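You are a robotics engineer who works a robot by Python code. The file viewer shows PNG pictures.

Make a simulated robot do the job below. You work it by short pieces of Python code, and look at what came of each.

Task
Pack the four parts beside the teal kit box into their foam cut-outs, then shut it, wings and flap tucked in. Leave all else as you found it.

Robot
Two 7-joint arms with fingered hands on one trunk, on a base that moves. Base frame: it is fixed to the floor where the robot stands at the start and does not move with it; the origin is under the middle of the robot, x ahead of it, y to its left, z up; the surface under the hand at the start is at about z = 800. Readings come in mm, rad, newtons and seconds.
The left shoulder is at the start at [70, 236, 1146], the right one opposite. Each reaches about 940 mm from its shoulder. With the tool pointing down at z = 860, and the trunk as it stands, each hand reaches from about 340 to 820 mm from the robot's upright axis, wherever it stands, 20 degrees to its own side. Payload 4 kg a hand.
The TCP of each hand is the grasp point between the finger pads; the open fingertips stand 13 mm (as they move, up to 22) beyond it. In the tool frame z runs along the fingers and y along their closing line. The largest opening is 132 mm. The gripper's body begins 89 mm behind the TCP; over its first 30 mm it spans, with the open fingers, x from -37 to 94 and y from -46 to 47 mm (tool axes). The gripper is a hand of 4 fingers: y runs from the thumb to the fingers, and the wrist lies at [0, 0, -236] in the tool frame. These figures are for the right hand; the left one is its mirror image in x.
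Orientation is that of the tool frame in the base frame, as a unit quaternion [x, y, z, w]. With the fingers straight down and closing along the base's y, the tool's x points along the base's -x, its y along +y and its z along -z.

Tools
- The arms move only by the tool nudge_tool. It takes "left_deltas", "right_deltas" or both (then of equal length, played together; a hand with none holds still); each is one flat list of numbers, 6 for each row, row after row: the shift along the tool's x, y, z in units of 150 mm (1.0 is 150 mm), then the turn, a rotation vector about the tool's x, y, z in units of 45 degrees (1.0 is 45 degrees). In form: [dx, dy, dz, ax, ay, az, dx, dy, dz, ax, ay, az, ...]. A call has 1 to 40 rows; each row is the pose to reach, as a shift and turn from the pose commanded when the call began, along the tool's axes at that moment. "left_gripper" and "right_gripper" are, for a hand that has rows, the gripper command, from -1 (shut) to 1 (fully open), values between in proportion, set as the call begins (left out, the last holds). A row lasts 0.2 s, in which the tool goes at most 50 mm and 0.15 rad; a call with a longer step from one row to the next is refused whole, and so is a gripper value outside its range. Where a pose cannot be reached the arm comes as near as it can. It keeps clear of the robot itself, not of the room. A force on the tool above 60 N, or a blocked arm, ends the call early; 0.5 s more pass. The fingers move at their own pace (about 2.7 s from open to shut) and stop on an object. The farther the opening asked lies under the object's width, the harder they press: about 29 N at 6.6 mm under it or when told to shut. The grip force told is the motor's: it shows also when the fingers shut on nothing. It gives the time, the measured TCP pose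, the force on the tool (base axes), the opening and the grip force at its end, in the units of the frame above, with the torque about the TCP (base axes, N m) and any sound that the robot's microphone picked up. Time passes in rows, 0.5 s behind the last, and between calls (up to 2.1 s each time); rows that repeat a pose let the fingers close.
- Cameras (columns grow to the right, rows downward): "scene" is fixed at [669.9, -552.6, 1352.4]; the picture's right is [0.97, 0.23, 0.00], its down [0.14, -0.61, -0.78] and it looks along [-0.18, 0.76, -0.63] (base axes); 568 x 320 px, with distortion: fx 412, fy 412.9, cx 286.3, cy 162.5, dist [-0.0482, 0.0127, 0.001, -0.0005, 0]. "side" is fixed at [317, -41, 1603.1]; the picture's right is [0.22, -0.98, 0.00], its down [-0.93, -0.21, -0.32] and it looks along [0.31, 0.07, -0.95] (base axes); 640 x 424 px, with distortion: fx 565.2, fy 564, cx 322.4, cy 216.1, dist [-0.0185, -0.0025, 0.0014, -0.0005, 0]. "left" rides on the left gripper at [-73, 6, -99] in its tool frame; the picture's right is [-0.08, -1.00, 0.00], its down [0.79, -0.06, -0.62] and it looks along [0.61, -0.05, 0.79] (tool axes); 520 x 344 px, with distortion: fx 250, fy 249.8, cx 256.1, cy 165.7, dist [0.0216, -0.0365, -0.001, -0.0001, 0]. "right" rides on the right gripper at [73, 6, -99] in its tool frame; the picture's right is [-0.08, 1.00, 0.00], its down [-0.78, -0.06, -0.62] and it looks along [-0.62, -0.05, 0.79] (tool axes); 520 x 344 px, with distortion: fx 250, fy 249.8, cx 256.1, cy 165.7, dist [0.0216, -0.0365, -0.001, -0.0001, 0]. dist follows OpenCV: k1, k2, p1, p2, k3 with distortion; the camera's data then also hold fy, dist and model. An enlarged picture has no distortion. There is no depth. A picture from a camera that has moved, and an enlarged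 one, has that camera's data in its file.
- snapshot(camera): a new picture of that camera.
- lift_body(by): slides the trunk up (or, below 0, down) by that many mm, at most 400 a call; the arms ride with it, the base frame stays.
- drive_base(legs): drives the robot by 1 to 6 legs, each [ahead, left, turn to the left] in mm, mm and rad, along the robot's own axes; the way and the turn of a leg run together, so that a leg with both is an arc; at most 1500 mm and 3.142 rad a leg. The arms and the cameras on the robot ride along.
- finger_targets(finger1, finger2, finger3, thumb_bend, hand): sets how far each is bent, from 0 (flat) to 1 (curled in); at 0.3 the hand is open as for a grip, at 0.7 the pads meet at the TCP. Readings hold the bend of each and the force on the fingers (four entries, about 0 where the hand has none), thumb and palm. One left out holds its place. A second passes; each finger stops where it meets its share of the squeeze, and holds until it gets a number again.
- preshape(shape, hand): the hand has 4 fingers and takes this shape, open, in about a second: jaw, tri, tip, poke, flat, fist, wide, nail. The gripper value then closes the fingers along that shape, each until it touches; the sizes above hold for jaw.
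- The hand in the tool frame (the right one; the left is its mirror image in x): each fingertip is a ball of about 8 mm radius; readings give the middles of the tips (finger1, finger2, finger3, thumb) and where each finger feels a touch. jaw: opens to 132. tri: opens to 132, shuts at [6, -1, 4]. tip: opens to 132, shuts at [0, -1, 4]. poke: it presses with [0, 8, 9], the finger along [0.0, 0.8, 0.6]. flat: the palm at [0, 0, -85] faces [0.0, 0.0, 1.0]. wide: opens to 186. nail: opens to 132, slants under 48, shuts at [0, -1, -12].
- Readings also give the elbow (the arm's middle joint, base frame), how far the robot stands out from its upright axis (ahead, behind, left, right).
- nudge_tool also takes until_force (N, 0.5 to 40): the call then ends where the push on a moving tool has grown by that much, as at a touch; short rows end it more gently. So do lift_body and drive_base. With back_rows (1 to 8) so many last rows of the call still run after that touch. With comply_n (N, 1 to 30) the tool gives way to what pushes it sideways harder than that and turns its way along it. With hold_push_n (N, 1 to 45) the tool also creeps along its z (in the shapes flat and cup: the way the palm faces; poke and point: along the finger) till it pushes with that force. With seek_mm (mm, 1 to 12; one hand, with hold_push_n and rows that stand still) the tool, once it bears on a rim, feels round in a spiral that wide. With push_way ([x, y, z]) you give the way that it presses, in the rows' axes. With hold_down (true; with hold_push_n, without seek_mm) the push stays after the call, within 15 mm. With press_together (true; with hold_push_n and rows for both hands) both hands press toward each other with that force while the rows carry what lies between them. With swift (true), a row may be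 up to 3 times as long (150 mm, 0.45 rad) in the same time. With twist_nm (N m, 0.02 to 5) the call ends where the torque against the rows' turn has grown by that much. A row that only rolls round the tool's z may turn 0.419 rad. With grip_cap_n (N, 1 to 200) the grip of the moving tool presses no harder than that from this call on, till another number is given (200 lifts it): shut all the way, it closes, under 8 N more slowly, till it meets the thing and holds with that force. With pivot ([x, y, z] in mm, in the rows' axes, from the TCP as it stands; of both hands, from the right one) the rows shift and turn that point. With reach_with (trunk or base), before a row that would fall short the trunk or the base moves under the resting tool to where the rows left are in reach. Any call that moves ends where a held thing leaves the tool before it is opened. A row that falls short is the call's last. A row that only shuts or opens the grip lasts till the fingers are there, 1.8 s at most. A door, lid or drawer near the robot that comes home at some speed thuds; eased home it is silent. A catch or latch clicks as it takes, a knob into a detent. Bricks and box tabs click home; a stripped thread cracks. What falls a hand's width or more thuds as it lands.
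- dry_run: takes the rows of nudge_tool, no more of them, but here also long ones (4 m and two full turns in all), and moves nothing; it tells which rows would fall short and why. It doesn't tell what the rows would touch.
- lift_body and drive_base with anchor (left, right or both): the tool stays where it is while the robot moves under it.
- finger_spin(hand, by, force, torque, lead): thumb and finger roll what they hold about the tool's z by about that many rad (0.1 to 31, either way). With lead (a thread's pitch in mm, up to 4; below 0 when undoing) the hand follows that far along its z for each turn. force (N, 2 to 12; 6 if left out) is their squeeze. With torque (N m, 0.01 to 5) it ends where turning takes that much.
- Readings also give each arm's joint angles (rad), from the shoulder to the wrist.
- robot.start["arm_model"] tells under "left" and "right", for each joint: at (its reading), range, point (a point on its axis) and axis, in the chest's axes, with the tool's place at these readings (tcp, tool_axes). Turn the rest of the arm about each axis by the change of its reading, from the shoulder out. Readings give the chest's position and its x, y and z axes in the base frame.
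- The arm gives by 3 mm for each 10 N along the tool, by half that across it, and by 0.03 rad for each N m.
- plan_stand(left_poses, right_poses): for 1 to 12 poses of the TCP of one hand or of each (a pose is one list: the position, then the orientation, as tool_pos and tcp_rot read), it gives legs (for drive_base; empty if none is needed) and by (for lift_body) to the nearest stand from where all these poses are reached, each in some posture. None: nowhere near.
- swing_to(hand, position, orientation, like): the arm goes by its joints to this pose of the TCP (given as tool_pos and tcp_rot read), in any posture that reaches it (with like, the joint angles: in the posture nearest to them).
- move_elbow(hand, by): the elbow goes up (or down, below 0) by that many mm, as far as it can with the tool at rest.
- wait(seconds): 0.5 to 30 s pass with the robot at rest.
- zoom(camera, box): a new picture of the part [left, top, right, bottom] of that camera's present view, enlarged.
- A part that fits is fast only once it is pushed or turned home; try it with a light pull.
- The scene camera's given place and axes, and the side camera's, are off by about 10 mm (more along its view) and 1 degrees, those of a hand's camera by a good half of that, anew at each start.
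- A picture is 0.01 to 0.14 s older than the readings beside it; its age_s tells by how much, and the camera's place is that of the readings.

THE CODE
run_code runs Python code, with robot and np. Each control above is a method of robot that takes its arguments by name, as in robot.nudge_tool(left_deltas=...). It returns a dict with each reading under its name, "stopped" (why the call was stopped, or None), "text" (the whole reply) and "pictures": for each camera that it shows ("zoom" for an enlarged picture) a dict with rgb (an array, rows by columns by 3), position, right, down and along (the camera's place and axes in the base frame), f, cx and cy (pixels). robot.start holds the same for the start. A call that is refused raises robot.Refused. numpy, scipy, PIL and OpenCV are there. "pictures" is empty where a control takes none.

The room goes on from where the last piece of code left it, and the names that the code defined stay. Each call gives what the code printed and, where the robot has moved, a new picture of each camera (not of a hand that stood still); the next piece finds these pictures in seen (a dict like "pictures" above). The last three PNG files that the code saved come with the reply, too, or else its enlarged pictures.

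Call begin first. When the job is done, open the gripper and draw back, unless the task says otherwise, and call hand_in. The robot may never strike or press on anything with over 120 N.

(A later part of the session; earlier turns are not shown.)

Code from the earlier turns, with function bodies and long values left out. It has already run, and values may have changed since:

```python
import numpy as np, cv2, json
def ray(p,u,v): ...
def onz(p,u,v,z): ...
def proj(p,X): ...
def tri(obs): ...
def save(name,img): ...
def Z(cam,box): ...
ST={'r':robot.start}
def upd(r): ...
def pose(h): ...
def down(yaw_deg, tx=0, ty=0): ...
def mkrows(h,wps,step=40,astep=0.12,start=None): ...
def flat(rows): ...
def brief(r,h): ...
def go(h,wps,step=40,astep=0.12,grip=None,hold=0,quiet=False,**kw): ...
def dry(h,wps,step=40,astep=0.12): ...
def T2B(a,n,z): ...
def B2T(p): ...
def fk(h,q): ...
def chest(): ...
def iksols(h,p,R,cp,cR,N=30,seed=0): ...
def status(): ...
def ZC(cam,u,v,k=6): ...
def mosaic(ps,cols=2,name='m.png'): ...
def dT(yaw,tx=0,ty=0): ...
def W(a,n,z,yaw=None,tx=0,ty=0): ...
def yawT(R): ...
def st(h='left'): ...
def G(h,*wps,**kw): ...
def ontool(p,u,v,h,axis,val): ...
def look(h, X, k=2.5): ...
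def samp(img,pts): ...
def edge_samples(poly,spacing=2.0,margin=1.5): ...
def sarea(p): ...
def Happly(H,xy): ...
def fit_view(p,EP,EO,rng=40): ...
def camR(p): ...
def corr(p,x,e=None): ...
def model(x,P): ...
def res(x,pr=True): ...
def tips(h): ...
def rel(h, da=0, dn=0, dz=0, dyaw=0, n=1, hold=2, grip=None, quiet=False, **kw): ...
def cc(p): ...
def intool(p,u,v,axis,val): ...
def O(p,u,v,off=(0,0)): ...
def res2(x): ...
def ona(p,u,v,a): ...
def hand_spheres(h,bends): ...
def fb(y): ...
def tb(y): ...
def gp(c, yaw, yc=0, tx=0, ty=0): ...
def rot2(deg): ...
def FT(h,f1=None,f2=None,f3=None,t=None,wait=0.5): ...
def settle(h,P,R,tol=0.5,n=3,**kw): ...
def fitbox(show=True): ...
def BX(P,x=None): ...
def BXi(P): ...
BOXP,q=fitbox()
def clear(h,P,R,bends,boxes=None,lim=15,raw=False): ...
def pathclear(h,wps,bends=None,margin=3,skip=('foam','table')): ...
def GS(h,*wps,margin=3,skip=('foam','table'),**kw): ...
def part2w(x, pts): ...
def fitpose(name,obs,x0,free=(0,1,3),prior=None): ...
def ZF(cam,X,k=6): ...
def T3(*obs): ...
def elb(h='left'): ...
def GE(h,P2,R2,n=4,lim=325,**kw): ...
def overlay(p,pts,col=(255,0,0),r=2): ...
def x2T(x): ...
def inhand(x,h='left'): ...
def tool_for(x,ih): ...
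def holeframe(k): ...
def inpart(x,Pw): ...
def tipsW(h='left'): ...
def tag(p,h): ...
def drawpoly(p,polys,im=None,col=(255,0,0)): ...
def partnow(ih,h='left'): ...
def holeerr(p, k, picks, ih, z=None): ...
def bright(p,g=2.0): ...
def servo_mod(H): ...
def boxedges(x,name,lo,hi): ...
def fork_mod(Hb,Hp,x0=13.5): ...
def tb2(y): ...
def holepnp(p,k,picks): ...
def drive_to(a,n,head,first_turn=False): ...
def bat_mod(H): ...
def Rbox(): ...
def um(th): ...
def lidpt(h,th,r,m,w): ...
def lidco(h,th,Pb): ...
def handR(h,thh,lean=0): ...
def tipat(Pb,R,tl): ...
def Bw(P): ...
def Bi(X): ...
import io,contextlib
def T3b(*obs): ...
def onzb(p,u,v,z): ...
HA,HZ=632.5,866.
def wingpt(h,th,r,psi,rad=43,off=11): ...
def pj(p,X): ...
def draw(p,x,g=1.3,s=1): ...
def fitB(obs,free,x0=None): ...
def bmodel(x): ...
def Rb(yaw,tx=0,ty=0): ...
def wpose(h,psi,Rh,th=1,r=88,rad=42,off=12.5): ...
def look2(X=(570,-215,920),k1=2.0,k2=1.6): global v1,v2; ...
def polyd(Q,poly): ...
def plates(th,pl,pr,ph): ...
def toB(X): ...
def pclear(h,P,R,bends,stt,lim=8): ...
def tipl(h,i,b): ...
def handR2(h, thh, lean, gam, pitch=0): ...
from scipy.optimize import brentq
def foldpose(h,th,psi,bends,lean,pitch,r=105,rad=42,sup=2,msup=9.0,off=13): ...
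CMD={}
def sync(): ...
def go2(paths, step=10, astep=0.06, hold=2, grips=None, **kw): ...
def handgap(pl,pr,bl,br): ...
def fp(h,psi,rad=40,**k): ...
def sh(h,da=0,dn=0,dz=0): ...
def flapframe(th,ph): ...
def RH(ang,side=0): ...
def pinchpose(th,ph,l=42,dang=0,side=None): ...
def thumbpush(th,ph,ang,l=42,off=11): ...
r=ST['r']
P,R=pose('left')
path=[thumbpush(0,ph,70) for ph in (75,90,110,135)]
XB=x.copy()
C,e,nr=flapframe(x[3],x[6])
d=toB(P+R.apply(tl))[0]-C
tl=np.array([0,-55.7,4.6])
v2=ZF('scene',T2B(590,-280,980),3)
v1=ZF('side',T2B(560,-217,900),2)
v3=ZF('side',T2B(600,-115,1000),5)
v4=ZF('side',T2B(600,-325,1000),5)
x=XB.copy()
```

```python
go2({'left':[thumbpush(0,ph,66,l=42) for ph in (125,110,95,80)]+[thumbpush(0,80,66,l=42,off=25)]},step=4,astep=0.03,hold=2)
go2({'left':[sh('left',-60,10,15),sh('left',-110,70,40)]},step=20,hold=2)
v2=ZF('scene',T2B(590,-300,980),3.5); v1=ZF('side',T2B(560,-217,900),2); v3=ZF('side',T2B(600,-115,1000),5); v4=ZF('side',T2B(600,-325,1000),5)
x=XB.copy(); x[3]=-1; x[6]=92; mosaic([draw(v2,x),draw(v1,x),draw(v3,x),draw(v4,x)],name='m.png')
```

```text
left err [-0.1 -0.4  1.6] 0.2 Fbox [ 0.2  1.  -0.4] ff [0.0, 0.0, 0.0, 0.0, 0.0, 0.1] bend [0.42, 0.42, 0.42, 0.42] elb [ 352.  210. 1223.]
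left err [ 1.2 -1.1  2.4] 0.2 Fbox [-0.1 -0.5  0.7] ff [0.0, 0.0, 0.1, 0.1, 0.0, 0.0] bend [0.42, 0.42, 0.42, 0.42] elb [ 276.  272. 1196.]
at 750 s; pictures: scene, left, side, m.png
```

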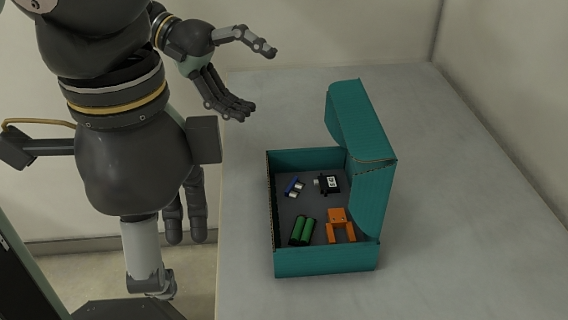

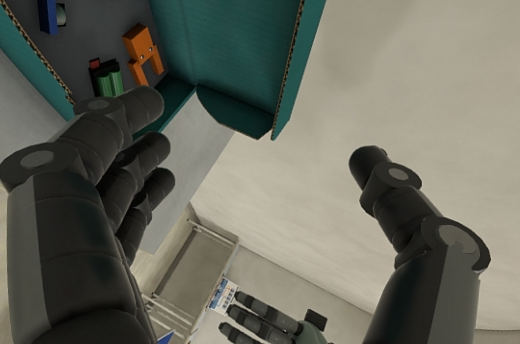

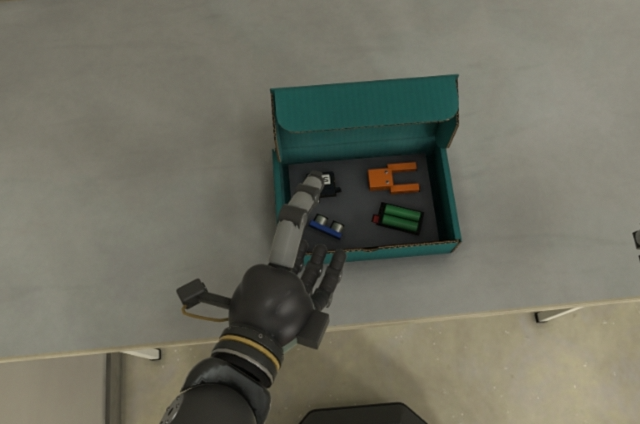

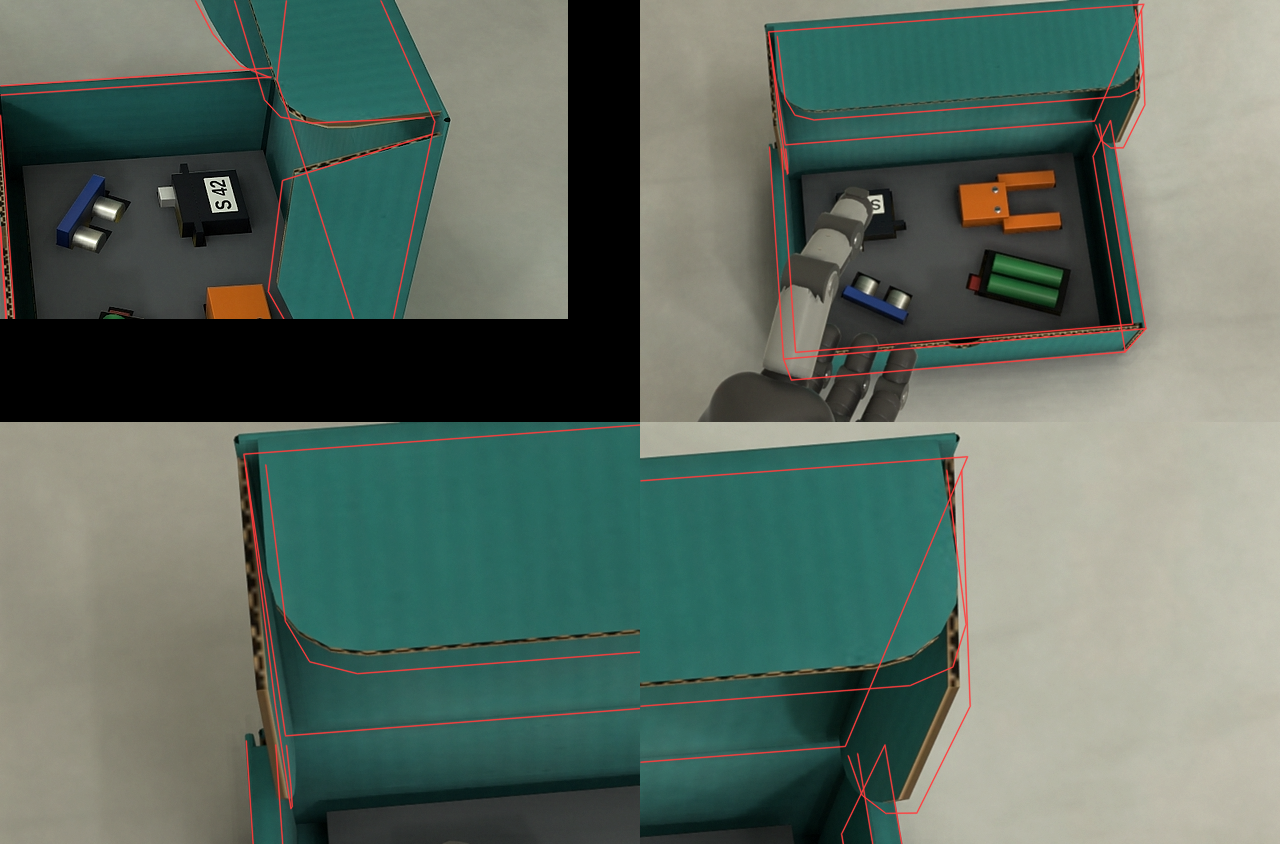

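```python
XB[:]=[4.2,3.2,-0.6,-3,91,93,92]; BOXP[:]=XB[:3]
GV=0.4; bq=[.42]*4; TH=np.array([0,-55.5,4.4]); FI=np.array([0,53.9,5.5])
def lidpose(th,rt,ang=0,off=13):
    u,mm=um(th); R=RH(ang,0); return (Bw(np.array([HA,-217,HZ])+rt*u-(1+off)*mm)-R.apply(TH),R)
def fing(th,ph,P,R):
    C,e,nr=flapframe(th,ph); d=toB(P+R.apply(FI))[0]-C; return d@e,d@nr
for th,rt in ((-3,135),(10,128),(20,120),(30,110),(40,98),(50,84),(58,70),(62,62),(66,55),(70,52),(74,52)):
    P,R=lidpose(th,rt); 
    try: phc=brentq(lambda ph:fing(th,ph,P,R)[1]-10,50,130)
    except: phc=np.nan
    print(th,rt,'l,off at 92',np.round(fing(th,92,P,R),1),'contact phi',round(phc,1),pclear('left',P,R,bq,(th,91,93,max(92,phc) if phc==phc else 92),8))
print(dry('left',[lidpose(-3,200,off=22),lidpose(-3,135,off=22),lidpose(66,55),lidpose(90,60)])['text'][:0])
```

```text
-3 135 l,off at 92 [ 96.9 -19.5] contact phi 109.2 {'lid/th': 3.2, 'lid/thtip': 0.9, 'flap/th': 4.0, 'flap/thtip': 2.0}
10 128 l,off at 92 [95.  -1.8] contact phi 99.1 {'lid/th': 7.4, 'lid/thtip': 1.0, 'flap/th': 7.4, 'flap/thtip': 7.1}
20 120 l,off at 92 [89.9  8.5] contact phi 92.9 {'lid/thtip': 1.0}
30 110 l,off at 92 [81.8 15.6] contact phi 88.1 {'lid/thtip': 1.1}
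40 98 l,off at 92 [70.9 19. ] contact phi 84.9 {'lid/thtip': 1.2}
50 84 l,off at 92 [57.6 18.1] contact phi 84.1 {'lid/thtip': 1.2}
58 70 l,off at 92 [45.5 12.8] contact phi 88.5 {'lid/thtip': 1.3, 'flap/f1tip': 3.8, 'flap/f2tip': 3.8, 'flap/f3tip': 3.8}
62 62 l,off at 92 [39.1  8.4] contact phi 94.3 {'lid/thtip': 1.3, 'flap/f1tip': 1.0, 'flap/f2tip': 1.0, 'flap/f3tip': 1.0}
66 55 l,off at 92 [32.4  4.6] contact phi 101.7 {'lid/f1': 7.7, 'lid/f2': 7.7, 'lid/f3': 7.7, 'lid/thtip': 1.3, 'flap/f1': 7.8, 'flap/f1tip': 1.0, 'flap/f2': 7.8, 'flap/f2tip': 1.0, 'flap/f3': 7.8, 'flap/f3tip': 1.0}
70 52 l,off at 92 [25.3  4.3] contact phi 105.3 {'lid/f1': 3.0, 'lid/f1tip': 4.0, 'lid/f2': 3.0, 'lid/f2tip': 4.0, 'lid/f3': 3.0, 'lid/f3tip': 4.0, 'lid/thtip': 1.3, 'flap/f1': 4.9, 'flap/f1tip': 0.9, 'flap/f2': 4.9, 'flap/f2tip': 0.9, 'flap/f3': 4.9, 'flap/f3tip': 0.9}
74 52 l,off at 92 [18.   6.5] contact phi 103.7 {'lid/f1': 3.4, 'lid/f1tip': 1.7, 'lid/f2': 3.4, 'lid/f2tip': 1.7, 'lid/f3': 3.4, 'lid/f3tip': 1.7, 'lid/thtip': 1.4, 'flap/f1': 5.3, 'flap/f1tip': 0.9, 'flap/f2': 5.3, 'flap/f2tip': 0.9, 'flap/f3': 5.3, 'flap/f3tip': 0.9}
every row is in reach
left fingertips at the last pose, as now bent (base frame): [[502.0, -37.0, 878.0], [509.0, -59.0, 877.0], [516.0, -81.0, 877.0], [613.0, -26.0, 879.0]]
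at 750 s; pictures: scene, side
```

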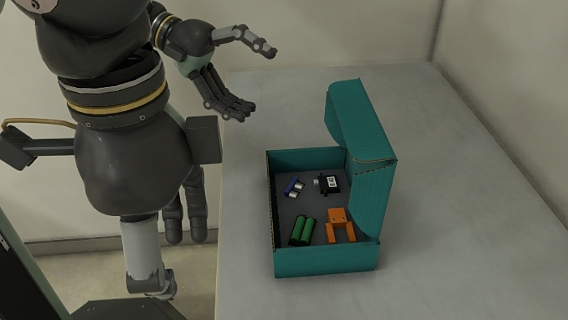

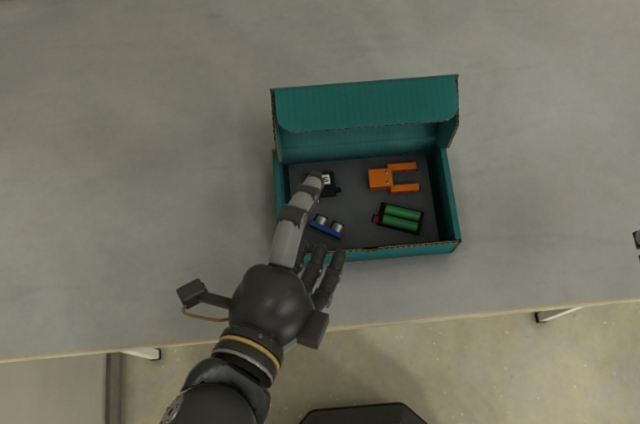

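```python
Pa,Ra=lidpose(-3,135,off=24)
Pn,Rn=pose('left')
G('left',(Pn+np.array(T2B(20,0,75)),RH(35,12)),(Pa+[0,0,70],Ra))
sync()
go2({'left':[(Pa,Ra)]},step=10,hold=2)
go2({'left':[lidpose(th,rt) for th,rt in ((-3,135),(3,132),(10,127),(20,119),(30,110))]},step=3,astep=0.03,hold=3)
look2(X=(560,-215,910)); x=XB.copy(); x[3]=29; mosaic([draw(v1,x),draw(v2,x)],name='m.png')
```

```text
left tcpT [ 471.573 -141.763 1061.9  ] yaw 88.6 zT [ 0.78  -0.377 -0.499] elbowT [ 292.905  282.409 1248.6  ] q [1.234, 0.902, -2.096, 2.51, 0.738, -1.122, -2.033] F [ 0.506 -0.059  0.   ] w 92.8 g 0.0 stop None
    left hand out of reach, approached as far as the arm can: row 2 (row 2: joint 4 at its end (1 is at the shoulder); short by 11.0 mm and 0.087 rad)
left err [-141.7   67.7   55.8] 60.2 Fbox [-0.5 -1.4  0.9] ff [0.0, 0.0, 0.1, 0.0, 0.1, 0.1] bend [0.42, 0.42, 0.42, 0.42] elb [ 297.  288. 1264.]
left hand out of reach, approached as far as the arm can: row 1 (row 1: joint 4 at its end (1 is at the shoulder); short by 6.0 mm and 0.035 rad)
left err [-82.5  59.1   8.6] 60.0 Fbox [-0.1  0.4  0.3] ff [0.1, 0.0, 0.1, 0.1, 0.1, 0.0] bend [0.42, 0.42, 0.42, 0.42] elb [ 296.  250. 1183.]
at 760 s; pictures: scene, left, side, m.png
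```

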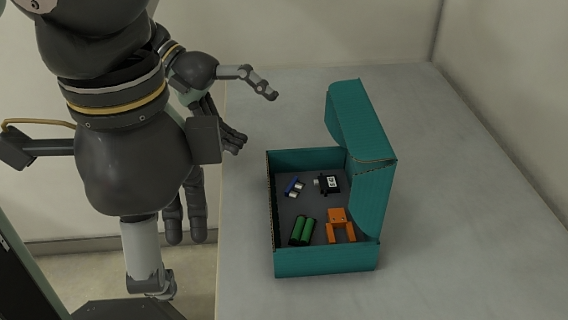

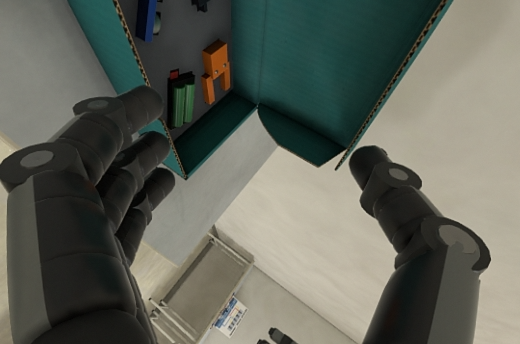

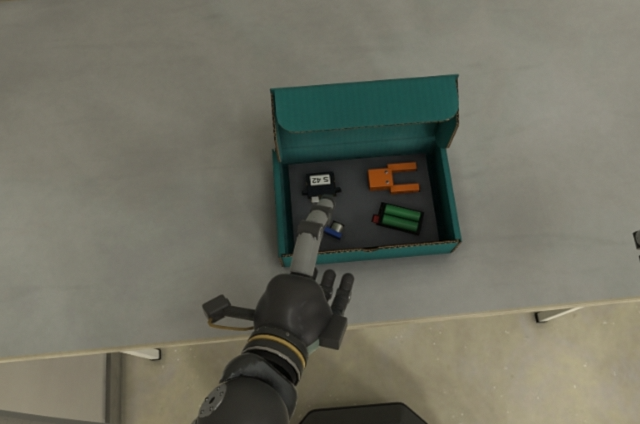

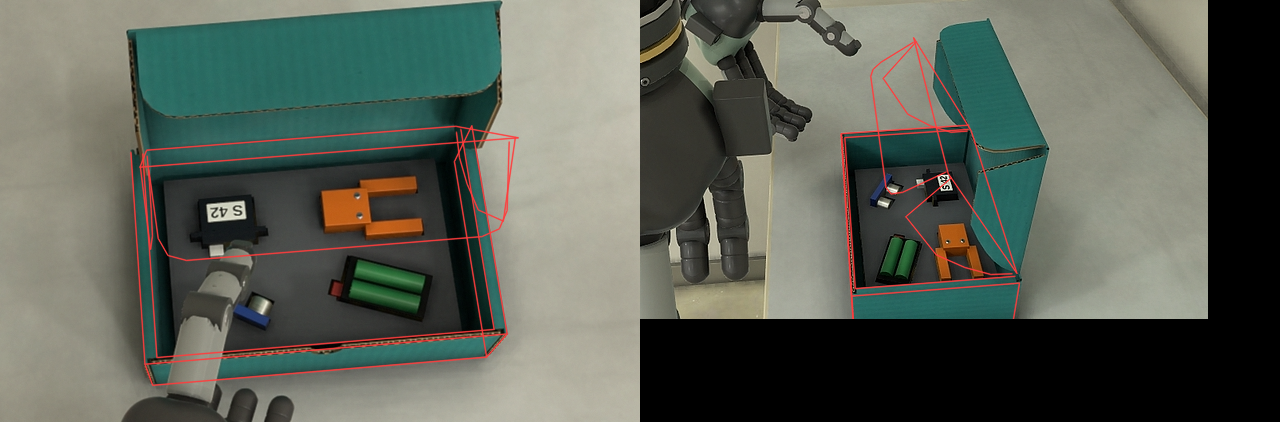

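```python
_go2=go2
def go2(paths,**kw):
    for h in paths:
        with contextlib.redirect_stdout(io.StringIO()): t=dry(h,paths[h])['text']
        if 'every row is in reach' not in t: raise RuntimeError(t)
    r=_go2(paths,**kw)
    if 'out of reach' in r['text'] or r['stopped']: sync(); raise RuntimeError('short or stopped')
    return r
status(); sync()
Pn,Rn=pose('left')
for path in ([(np.array(T2B(510,-180,1070)),Rn),(np.array(T2B(590,-217,1125)),Rn),(np.array(T2B(610,-217,1110)),RH(30,12)),(Pa+[0,0,70],Ra),(Pa,Ra),lidpose(66,55,6),lidpose(90,100)],):
    dry('left',path)
    for p_ in path[:4]: print(pclear('left',*p_,bq,(-3,91,93,92),30))
```

```text
base [66.0, -195.5, 0.306] T [   2.357 -206.327    0.   ] chest [67.0, -193.6, 1338.5] out [504.0, 288.0, 537.0, 602.0]
left tcpT [ 456.453 -153.673  981.3  ] elbowT [ 296.093  249.83  1183.1  ] q [1.023, 0.764, -2.164, 2.354, 1.091, -1.0, -2.32]
right tcpT [ 382.126 -497.955 1071.   ] elbowT [ 231.768 -732.89  1432.4  ] q [2.171, 1.07, -2.108, 2.354, -1.377, 0.192, 1.22]
every row is in reach
left fingertips at the last pose, as now bent (base frame): [[465.0, -48.0, 879.0], [472.0, -70.0, 878.0], [479.0, -92.0, 878.0], [576.0, -37.0, 880.0]]
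{}
{}
{}
{}
at 760 s; pictures: scene, side
```

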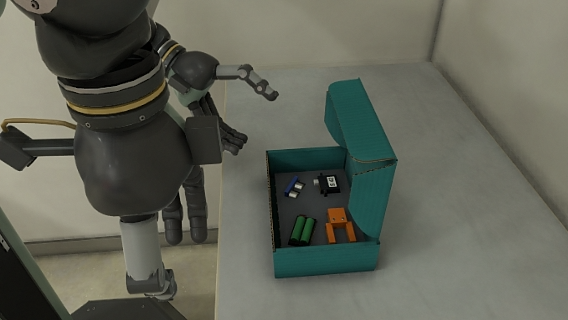

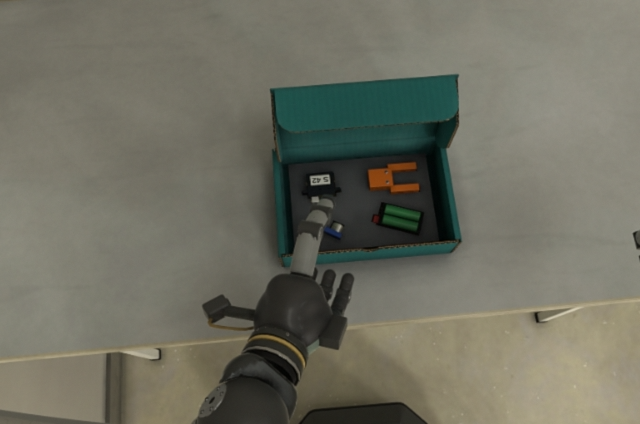

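```python
go2({'left':path[:2]},step=20,astep=0.08,hold=1)
go2({'left':path[2:4]},step=20,astep=0.07,hold=3)
status()
```

```text
left err [-1.7 -0.4  0.4] 0.3 Fbox [ 0.2 -0.8 -0.2] ff [0.0, 0.0, 0.0, 0.0, 0.1, 0.0] bend [0.42, 0.42, 0.42, 0.42] elb [ 368.  202. 1263.]
left err [-1.2  1.5  0.4] 0.2 Fbox [ 0.2 -0.2 -0.2] ff [0.0, 0.1, 0.1, 0.0, 0.0, 0.0] bend [0.42, 0.42, 0.42, 0.42] elb [ 412.   -0. 1414.]
base [66.0, -195.5, 0.306] T [   2.357 -206.327    0.   ] chest [67.6, -193.5, 1340.8] out [689.0, 288.0, 298.0, 603.0]
left tcpT [ 612.08  -212.861 1074.3  ] elbowT [ 412.28    -0.317 1414.4  ] q [1.806, 0.009, -1.857, 1.08, -1.426, 0.335, -0.508]
right tcpT [ 381.779 -498.053 1071.6  ] elbowT [ 230.315 -733.154 1432.5  ] q [2.162, 1.07, -2.103, 2.36, -1.377, 0.185, 1.223]
at 767 s; pictures: scene, left, side
```

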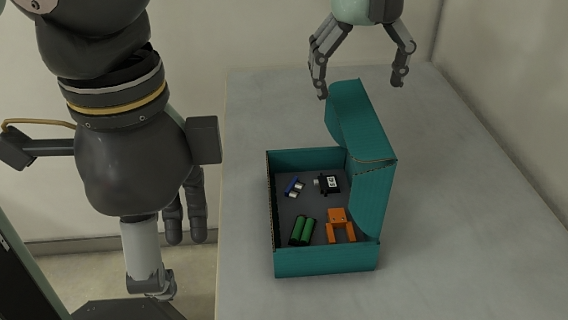

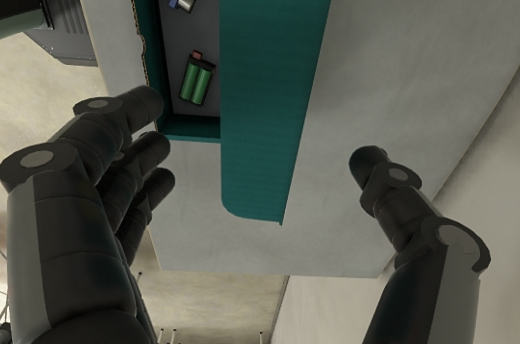

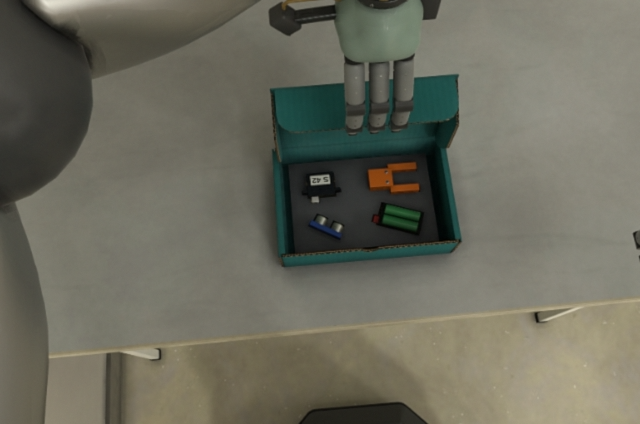

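```python
go2({'left':[(Pa,Ra)]},step=10,hold=2)
go2({'left':[lidpose(th,rt) for th,rt in ((-3,135),(3,132),(10,127),(20,119),(30,110))]},step=3,astep=0.03,hold=3)
look2(X=(560,-215,910)); x=XB.copy(); x[3]=29; mosaic([draw(v1,x),draw(v2,x)],name='m.png')
```

```text
left err [ 0.3 -0.1 -0.2] 0.2 Fbox [ 0.4 -0.7  0.2] ff [0.0, 0.0, 0.1, 0.0, 0.0, 0.0] bend [0.42, 0.42, 0.42, 0.42] elb [ 417.   -9. 1390.]
left err [-0.4  0.3  0. ] 0.4 Fbox [1.8 0.1 2.4] ff [0.0, 0.1, 0.1, 0.0, 2.2, 0.1] bend [0.42, 0.42, 0.42, 0.42] elb [ 418.   37. 1373.]
at 776 s; pictures: scene, left, side, m.png
```

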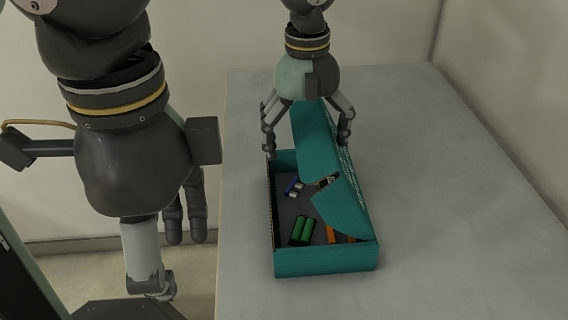

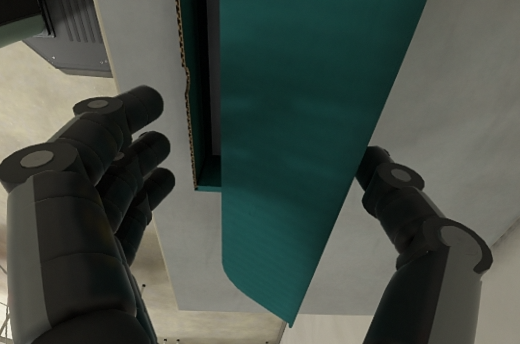

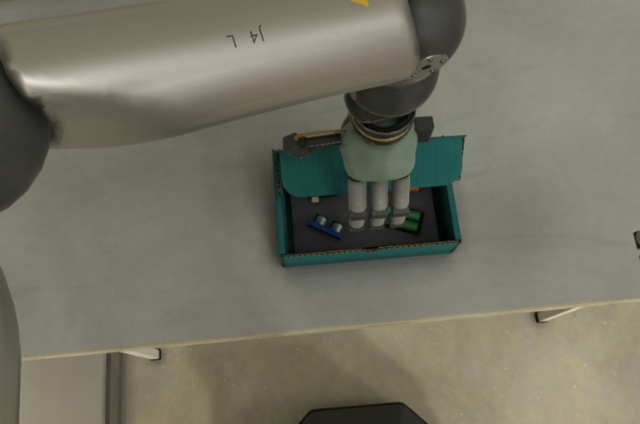

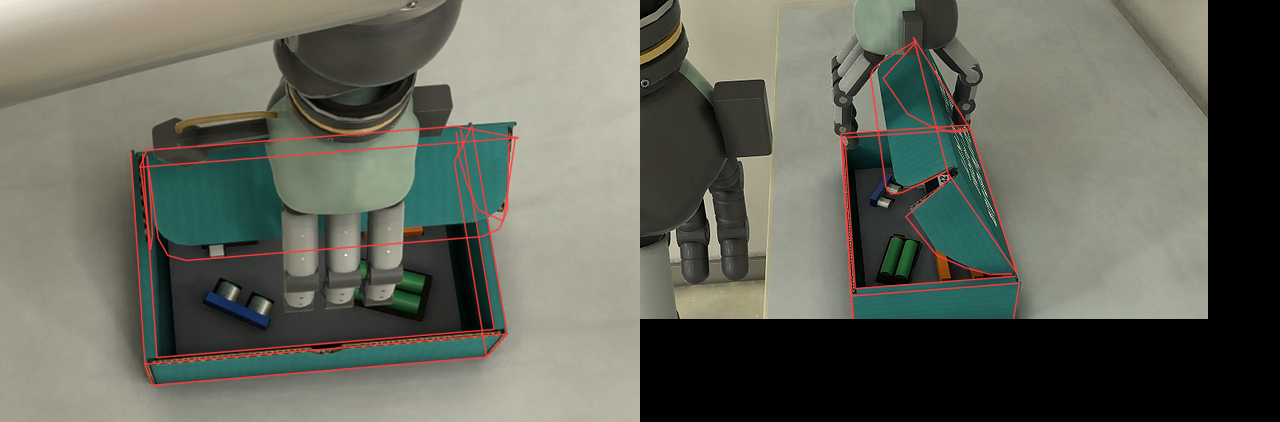

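```python
go2({'left':[lidpose(th,rt,off=11) for th,rt in ((35,104),(42,96))]},step=3,astep=0.03,hold=2)
if np.linalg.norm(ST['r']['left_force'])<7: go2({'left':[lidpose(th,rt,off=11) for th,rt in ((48,88),(54,80))]},step=3,astep=0.03,hold=3)
look2(X=(560,-215,890)); x=XB.copy(); x[3]=52
v3=ZF('side',T2B(560,-100,890),4); v4=ZF('scene',T2B(550,-335,890),3.5)
mosaic([draw(v1,x),draw(v2,x),bright(v3,1.5),draw(v4,x)],name='m.png')
```

```text
left err [0.3 1.  1.1] 0.7 Fbox [1.6 0.  2.4] ff [0.0, 0.0, 0.1, 0.0, 2.9, 0.0] bend [0.42, 0.42, 0.42, 0.42] elb [ 420.   38. 1365.]
left err [0.4 0.  1.8] 0.7 Fbox [ 1.3 -1.1  3.2] ff [0.0, 0.0, 0.0, 0.0, 3.2, 0.0] bend [0.42, 0.42, 0.42, 0.42] elb [ 420.   33. 1352.]
at 781 s; pictures: scene, left, side, m.png
```

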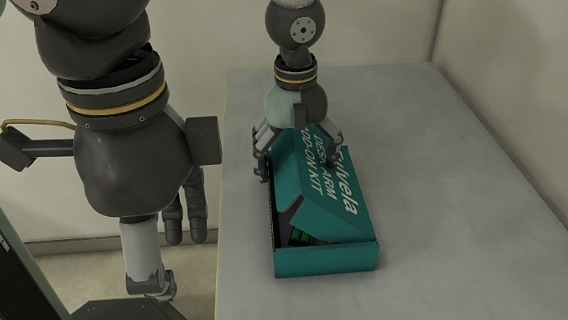

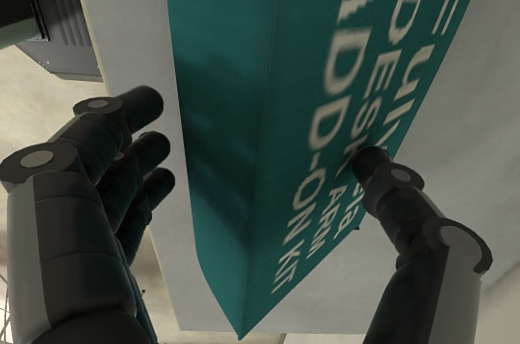

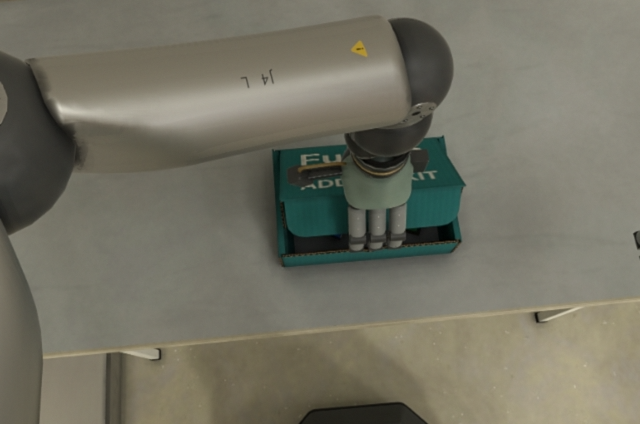

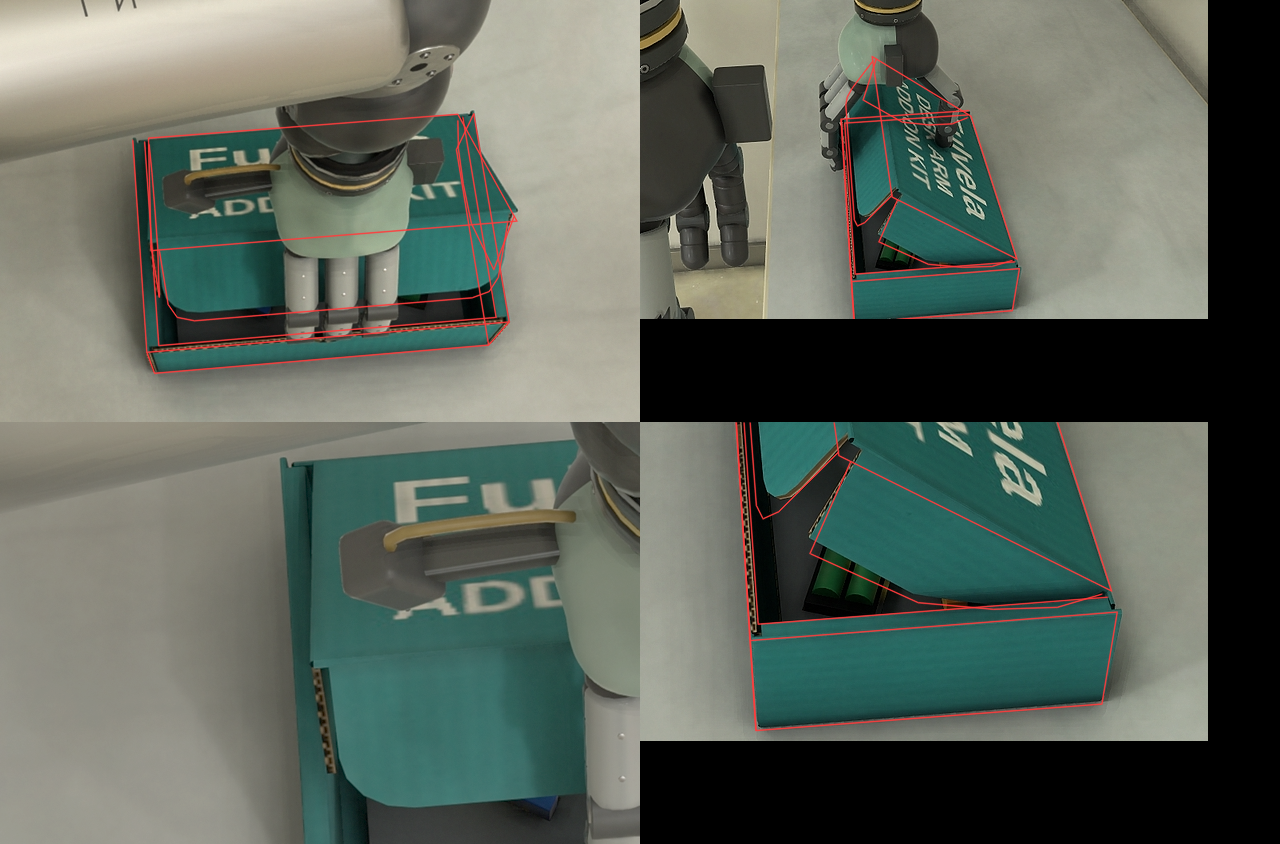

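```python
go2({'left':[lidpose(th,rt,ang,off=10) for th,rt,ang in ((59,74,2),(64,67,4))]},step=2.5,astep=0.03,hold=3)
x=XB.copy(); x[3]=61
v3=ZF('side',T2B(510,-115,885),6); v5=ZF('side',T2B(510,-320,885),6); v4=ZF('scene',T2B(505,-330,890),6); v2=ZF('scene',T2B(550,-250,890),2.5)
mosaic([draw(v3,x,1.5),draw(v5,x,1.5),draw(v4,x,1.6),draw(v2,x)],name='m.png')
```

```text
left err [-0.8  0.4  1. ] 0.4 Fbox [-1.2 -0.8  3.2] ff [0.3, 0.3, 0.2, 0.0, 2.6, 0.1] bend [0.42, 0.42, 0.42, 0.42] elb [ 422.   35. 1340.]
at 783 s; pictures: scene, left, side, m.png
```

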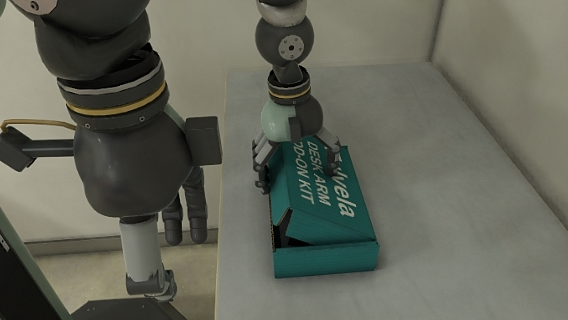

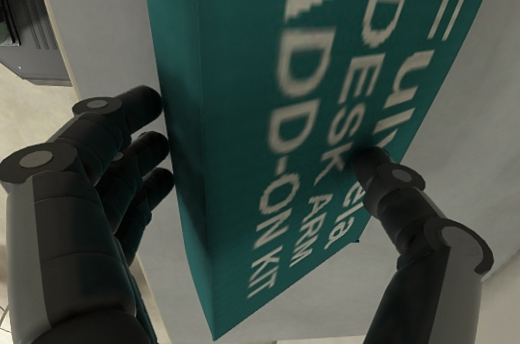

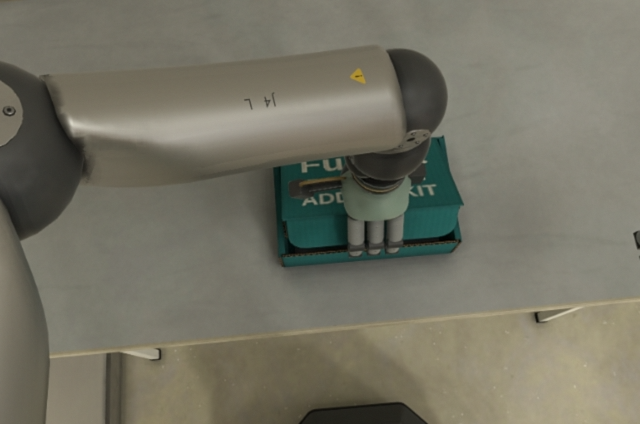

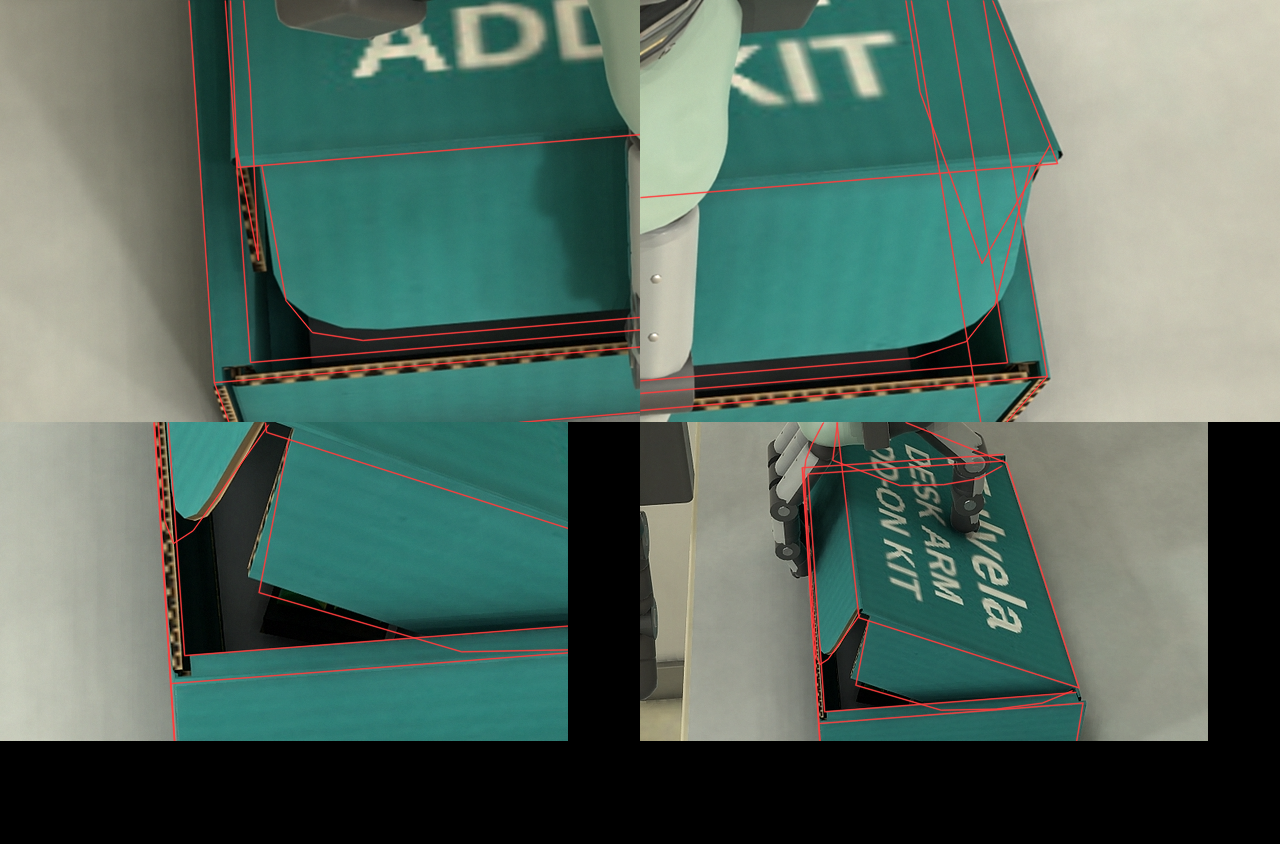

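```python
P,R=CMD['left']
def toff(th,P,R):
    u,mm=um(th); d=toB(P+R.apply(TH))[0]-np.array([HA,-217,HZ]); return d@u,-d@mm-1
print(toff(60,P,R),fing(60,94,P,R))
o_t=toff(60,P,R)[1]; o_f=fing(60,94,P,R)[1]
from scipy.optimize import fsolve
def tuckpose(th,ph,ang):
    R=RH(ang,0)
    def e(v):
        P=Bw([v[0],-217,v[1]]); return [toff(th,P,R)[1]-o_t,fing(th,ph,P,R)[1]-o_f]
    v=fsolve(e,[530,900]); return Bw([v[0],-217,v[1]]),R
for th,ph,ang in ((60,94,4),(63,99,4),(66,104,5),(69,106,6),(72,106,7),(74,104,7)):
    P,R=tuckpose(th,ph,ang); C,e,nr=flapframe(th,ph)
    print(th,ph,np.round(toff(th,P,R),1),np.round(fing(th,ph,P,R),1),'tip',(C+57*e).round(1),'fz',toB(P+R.apply(FI))[0].round(1),pclear('left',P,R,bq,(th,91,93,ph),5))
go2({'left':[tuckpose(*v) for v in ((63,99,4),(66,104,5))]},step=1.5,astep=0.03,hold=3)
x=XB.copy(); x[3]=66; x[6]=104
v3=ZF('side',T2B(510,-115,885),6); v5=ZF('side',T2B(510,-320,885),6); v4=ZF('scene',T2B(505,-330,890),6); v2=ZF('scene',T2B(550,-250,890),2.5)
mosaic([draw(v3,x,1.5),draw(v5,x,1.5),draw(v4,x,1.6),draw(v2,x)],name='m.png')
```

```text
(np.float64(67.60411257859349), np.float64(5.299520812001518)) (np.float64(56.18341952978568), np.float64(10.630764058528218))
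60 94 [67.6  5.3] [56.2 10.6] tip [ 477.2 -217.   891.1] fz [ 468.  -217.   896.5] {'lid/thtip': -6.4, 'flap/f1tip': 1.7, 'flap/f2tip': 1.7, 'flap/f3tip': 1.7}
63 99 [60.3  5.3] [51.  10.6] tip [ 480.8 -217.   881.2] fz [ 472.6 -217.   890.3] {'lid/thtip': -6.4, 'flap/f1tip': 1.7, 'flap/f2tip': 1.7, 'flap/f3tip': 1.7}
66 104 [54.7  5.3] [47.5 10.6] tip [ 485.1 -217.   872.2] fz [ 476.2 -217.   883.4] {'lid/thtip': -6.4, 'flap/f1tip': 1.6, 'flap/f2tip': 1.6, 'flap/f3tip': 1.6}
69 106 [52.1  5.3] [44.1 10.6] tip [ 486.9 -217.   864.3] fz [ 477.5 -217.   878. ] {'lid/thtip': -6.4, 'flap/f1tip': 1.6, 'flap/f2tip': 1.6, 'flap/f3tip': 1.6, 'front/f1tip': 4.9, 'front/f2tip': 4.9, 'front/f3tip': 4.9}
72 106 [51.4  5.3] [40.6 10.6] tip [ 487.2 -217.   856.6] fz [ 477.2 -217.   873.4] {'lid/thtip': -6.4, 'flap/f1tip': 1.6, 'flap/f2tip': 1.6, 'flap/f3tip': 1.6, 'front/f1tip': 0.3, 'front/f2tip': 0.3, 'front/f3tip': 0.3}
74 104 [52.1  5.3] [37.  10.6] tip [ 485.6 -217.   851.6] fz [ 475.7 -217.   872. ] {'lid/thtip': -6.4, 'flap/f1tip': 1.6, 'flap/f2tip': 1.6, 'flap/f3tip': 1.6, 'front/f1tip': -1.1, 'front/f2tip': -1.1, 'front/f3tip': -1.1}
left err [-1.7 -1.1  2.4] 0.5 Fbox [-1.7 -0.1  4.4] ff [0.2, 0.6, 0.7, 0.0, 4.4, 0.0] bend [0.42, 0.42, 0.42, 0.42] elb [ 426.   30. 1332.]
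at 786 s; pictures: scene, left, side, m.png
```

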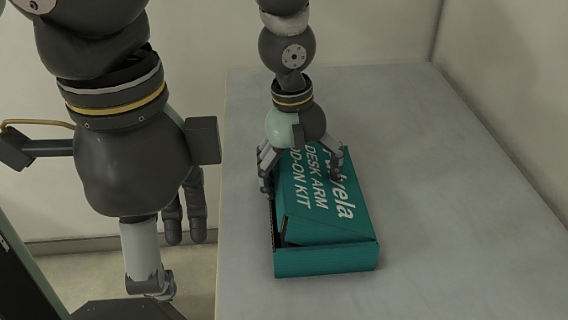

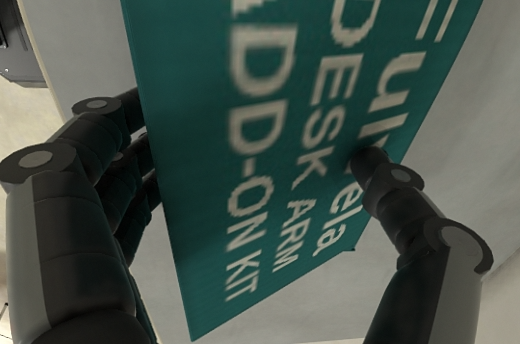

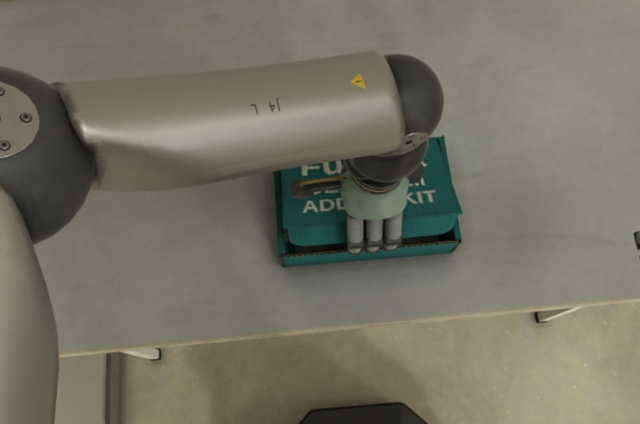

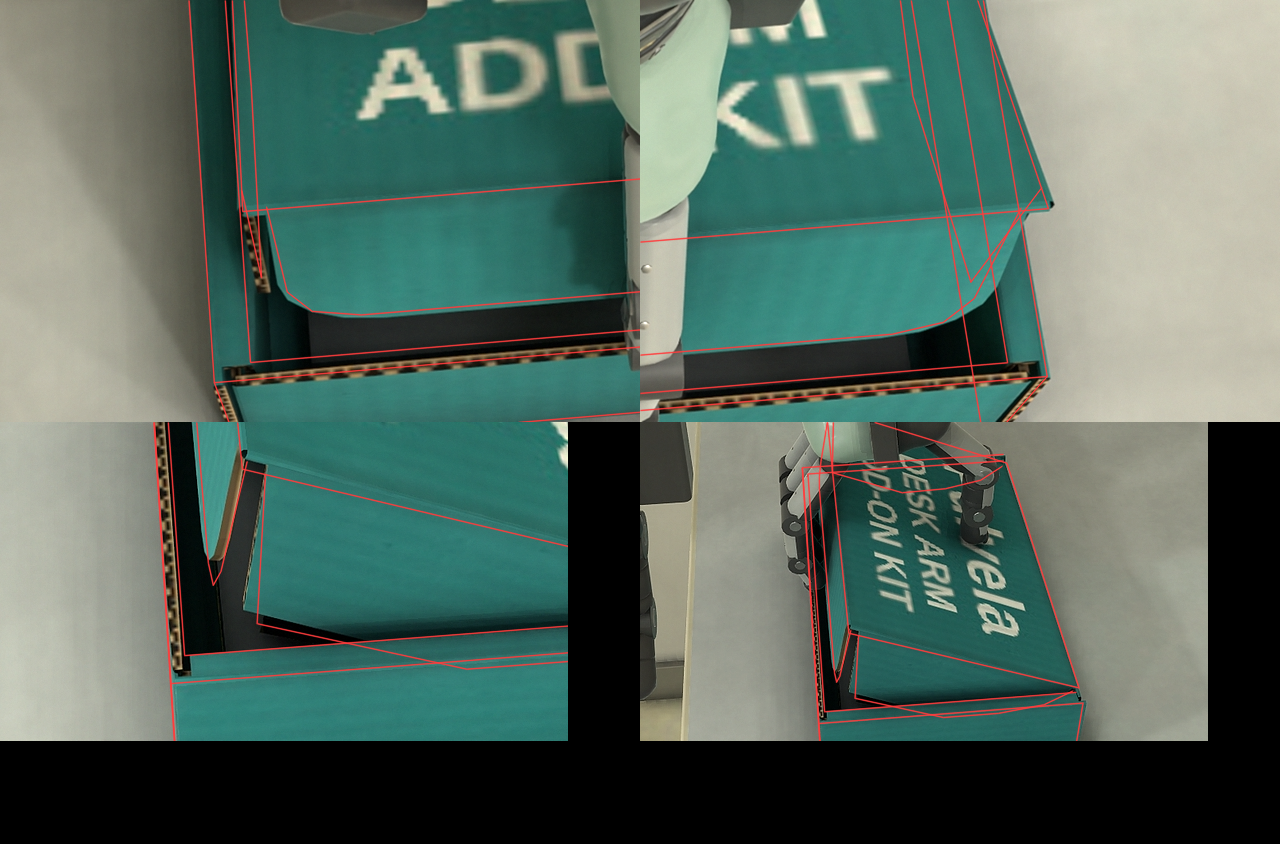

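```python
seq=((68,105,4),(70,105,2.5),(72,104,1.5),(74.5,102,1))
for th,ph,ang in seq:
    P,R=tuckpose(th,ph,ang); C,e,nr=flapframe(th,ph)
    print(th,ph,np.round(toff(th,P,R),1),np.round(fing(th,ph,P,R),1),'tip',(C+57*e).round(1),'fz',toB(P+R.apply(FI))[0].round(1),pclear('left',P,R,bq,(th,91,93,ph),5))
go2({'left':[tuckpose(*v) for v in seq]},step=1.5,astep=0.02,hold=3)
x=XB.copy(); x[3]=74; x[6]=102
v3=ZF('side',T2B(510,-115,885),6); v5=ZF('side',T2B(510,-320,885),6); v4=ZF('scene',T2B(505,-330,890),6); v2=ZF('scene',T2B(550,-250,890),2.5)
mosaic([bright(v3,1.5),bright(v5,1.5),draw(v4,x,1.6),draw(v2,x)],name='m.png')
```

```text
68 105 [52.5  5.3] [42.3 10.6] tip [ 485.9 -217.   866.9] fz [ 477.2 -217.   882.8] {'lid/thtip': -6.4, 'flap/f1tip': 1.6, 'flap/f2tip': 1.6, 'flap/f3tip': 1.6}
70 105 [51.3  5.3] [36.1 10.6] tip [ 486.  -217.   861.8] fz [ 477.2 -217.   883.6] {'lid/thtip': -6.4, 'flap/f1tip': 1.6, 'flap/f2tip': 1.6, 'flap/f3tip': 1.6}
72 104 [51.2  5.3] [30.6 10.6] tip [ 485.2 -217.   856.8] fz [ 476.5 -217.   883.8] {'lid/f1': 4.7, 'lid/f2': 4.7, 'lid/f3': 4.7, 'lid/thtip': -6.4, 'flap/f1tip': 1.6, 'flap/f2tip': 1.6, 'flap/f3tip': 1.6}
74.5 102 [51.6  5.3] [25.2 10.6] tip [ 483.8 -217.   850.4] fz [ 475.1 -217.   882.8] {'lid/f1': 3.8, 'lid/f1tip': 4.8, 'lid/f2': 3.8, 'lid/f2tip': 4.8, 'lid/f3': 3.8, 'lid/f3tip': 4.8, 'lid/thtip': -6.3, 'flap/f1tip': 1.6, 'flap/f2tip': 1.6, 'flap/f3tip': 1.6}
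left err [0.5 0.9 1. ] 1.0 Fbox [-0.6  0.8  5.7] ff [0.6, 0.6, 0.6, 0.0, 5.8, 0.1] bend [0.42, 0.42, 0.42, 0.42] elb [ 419.   23. 1326.]
at 789 s; pictures: scene, left, side, m.png
```

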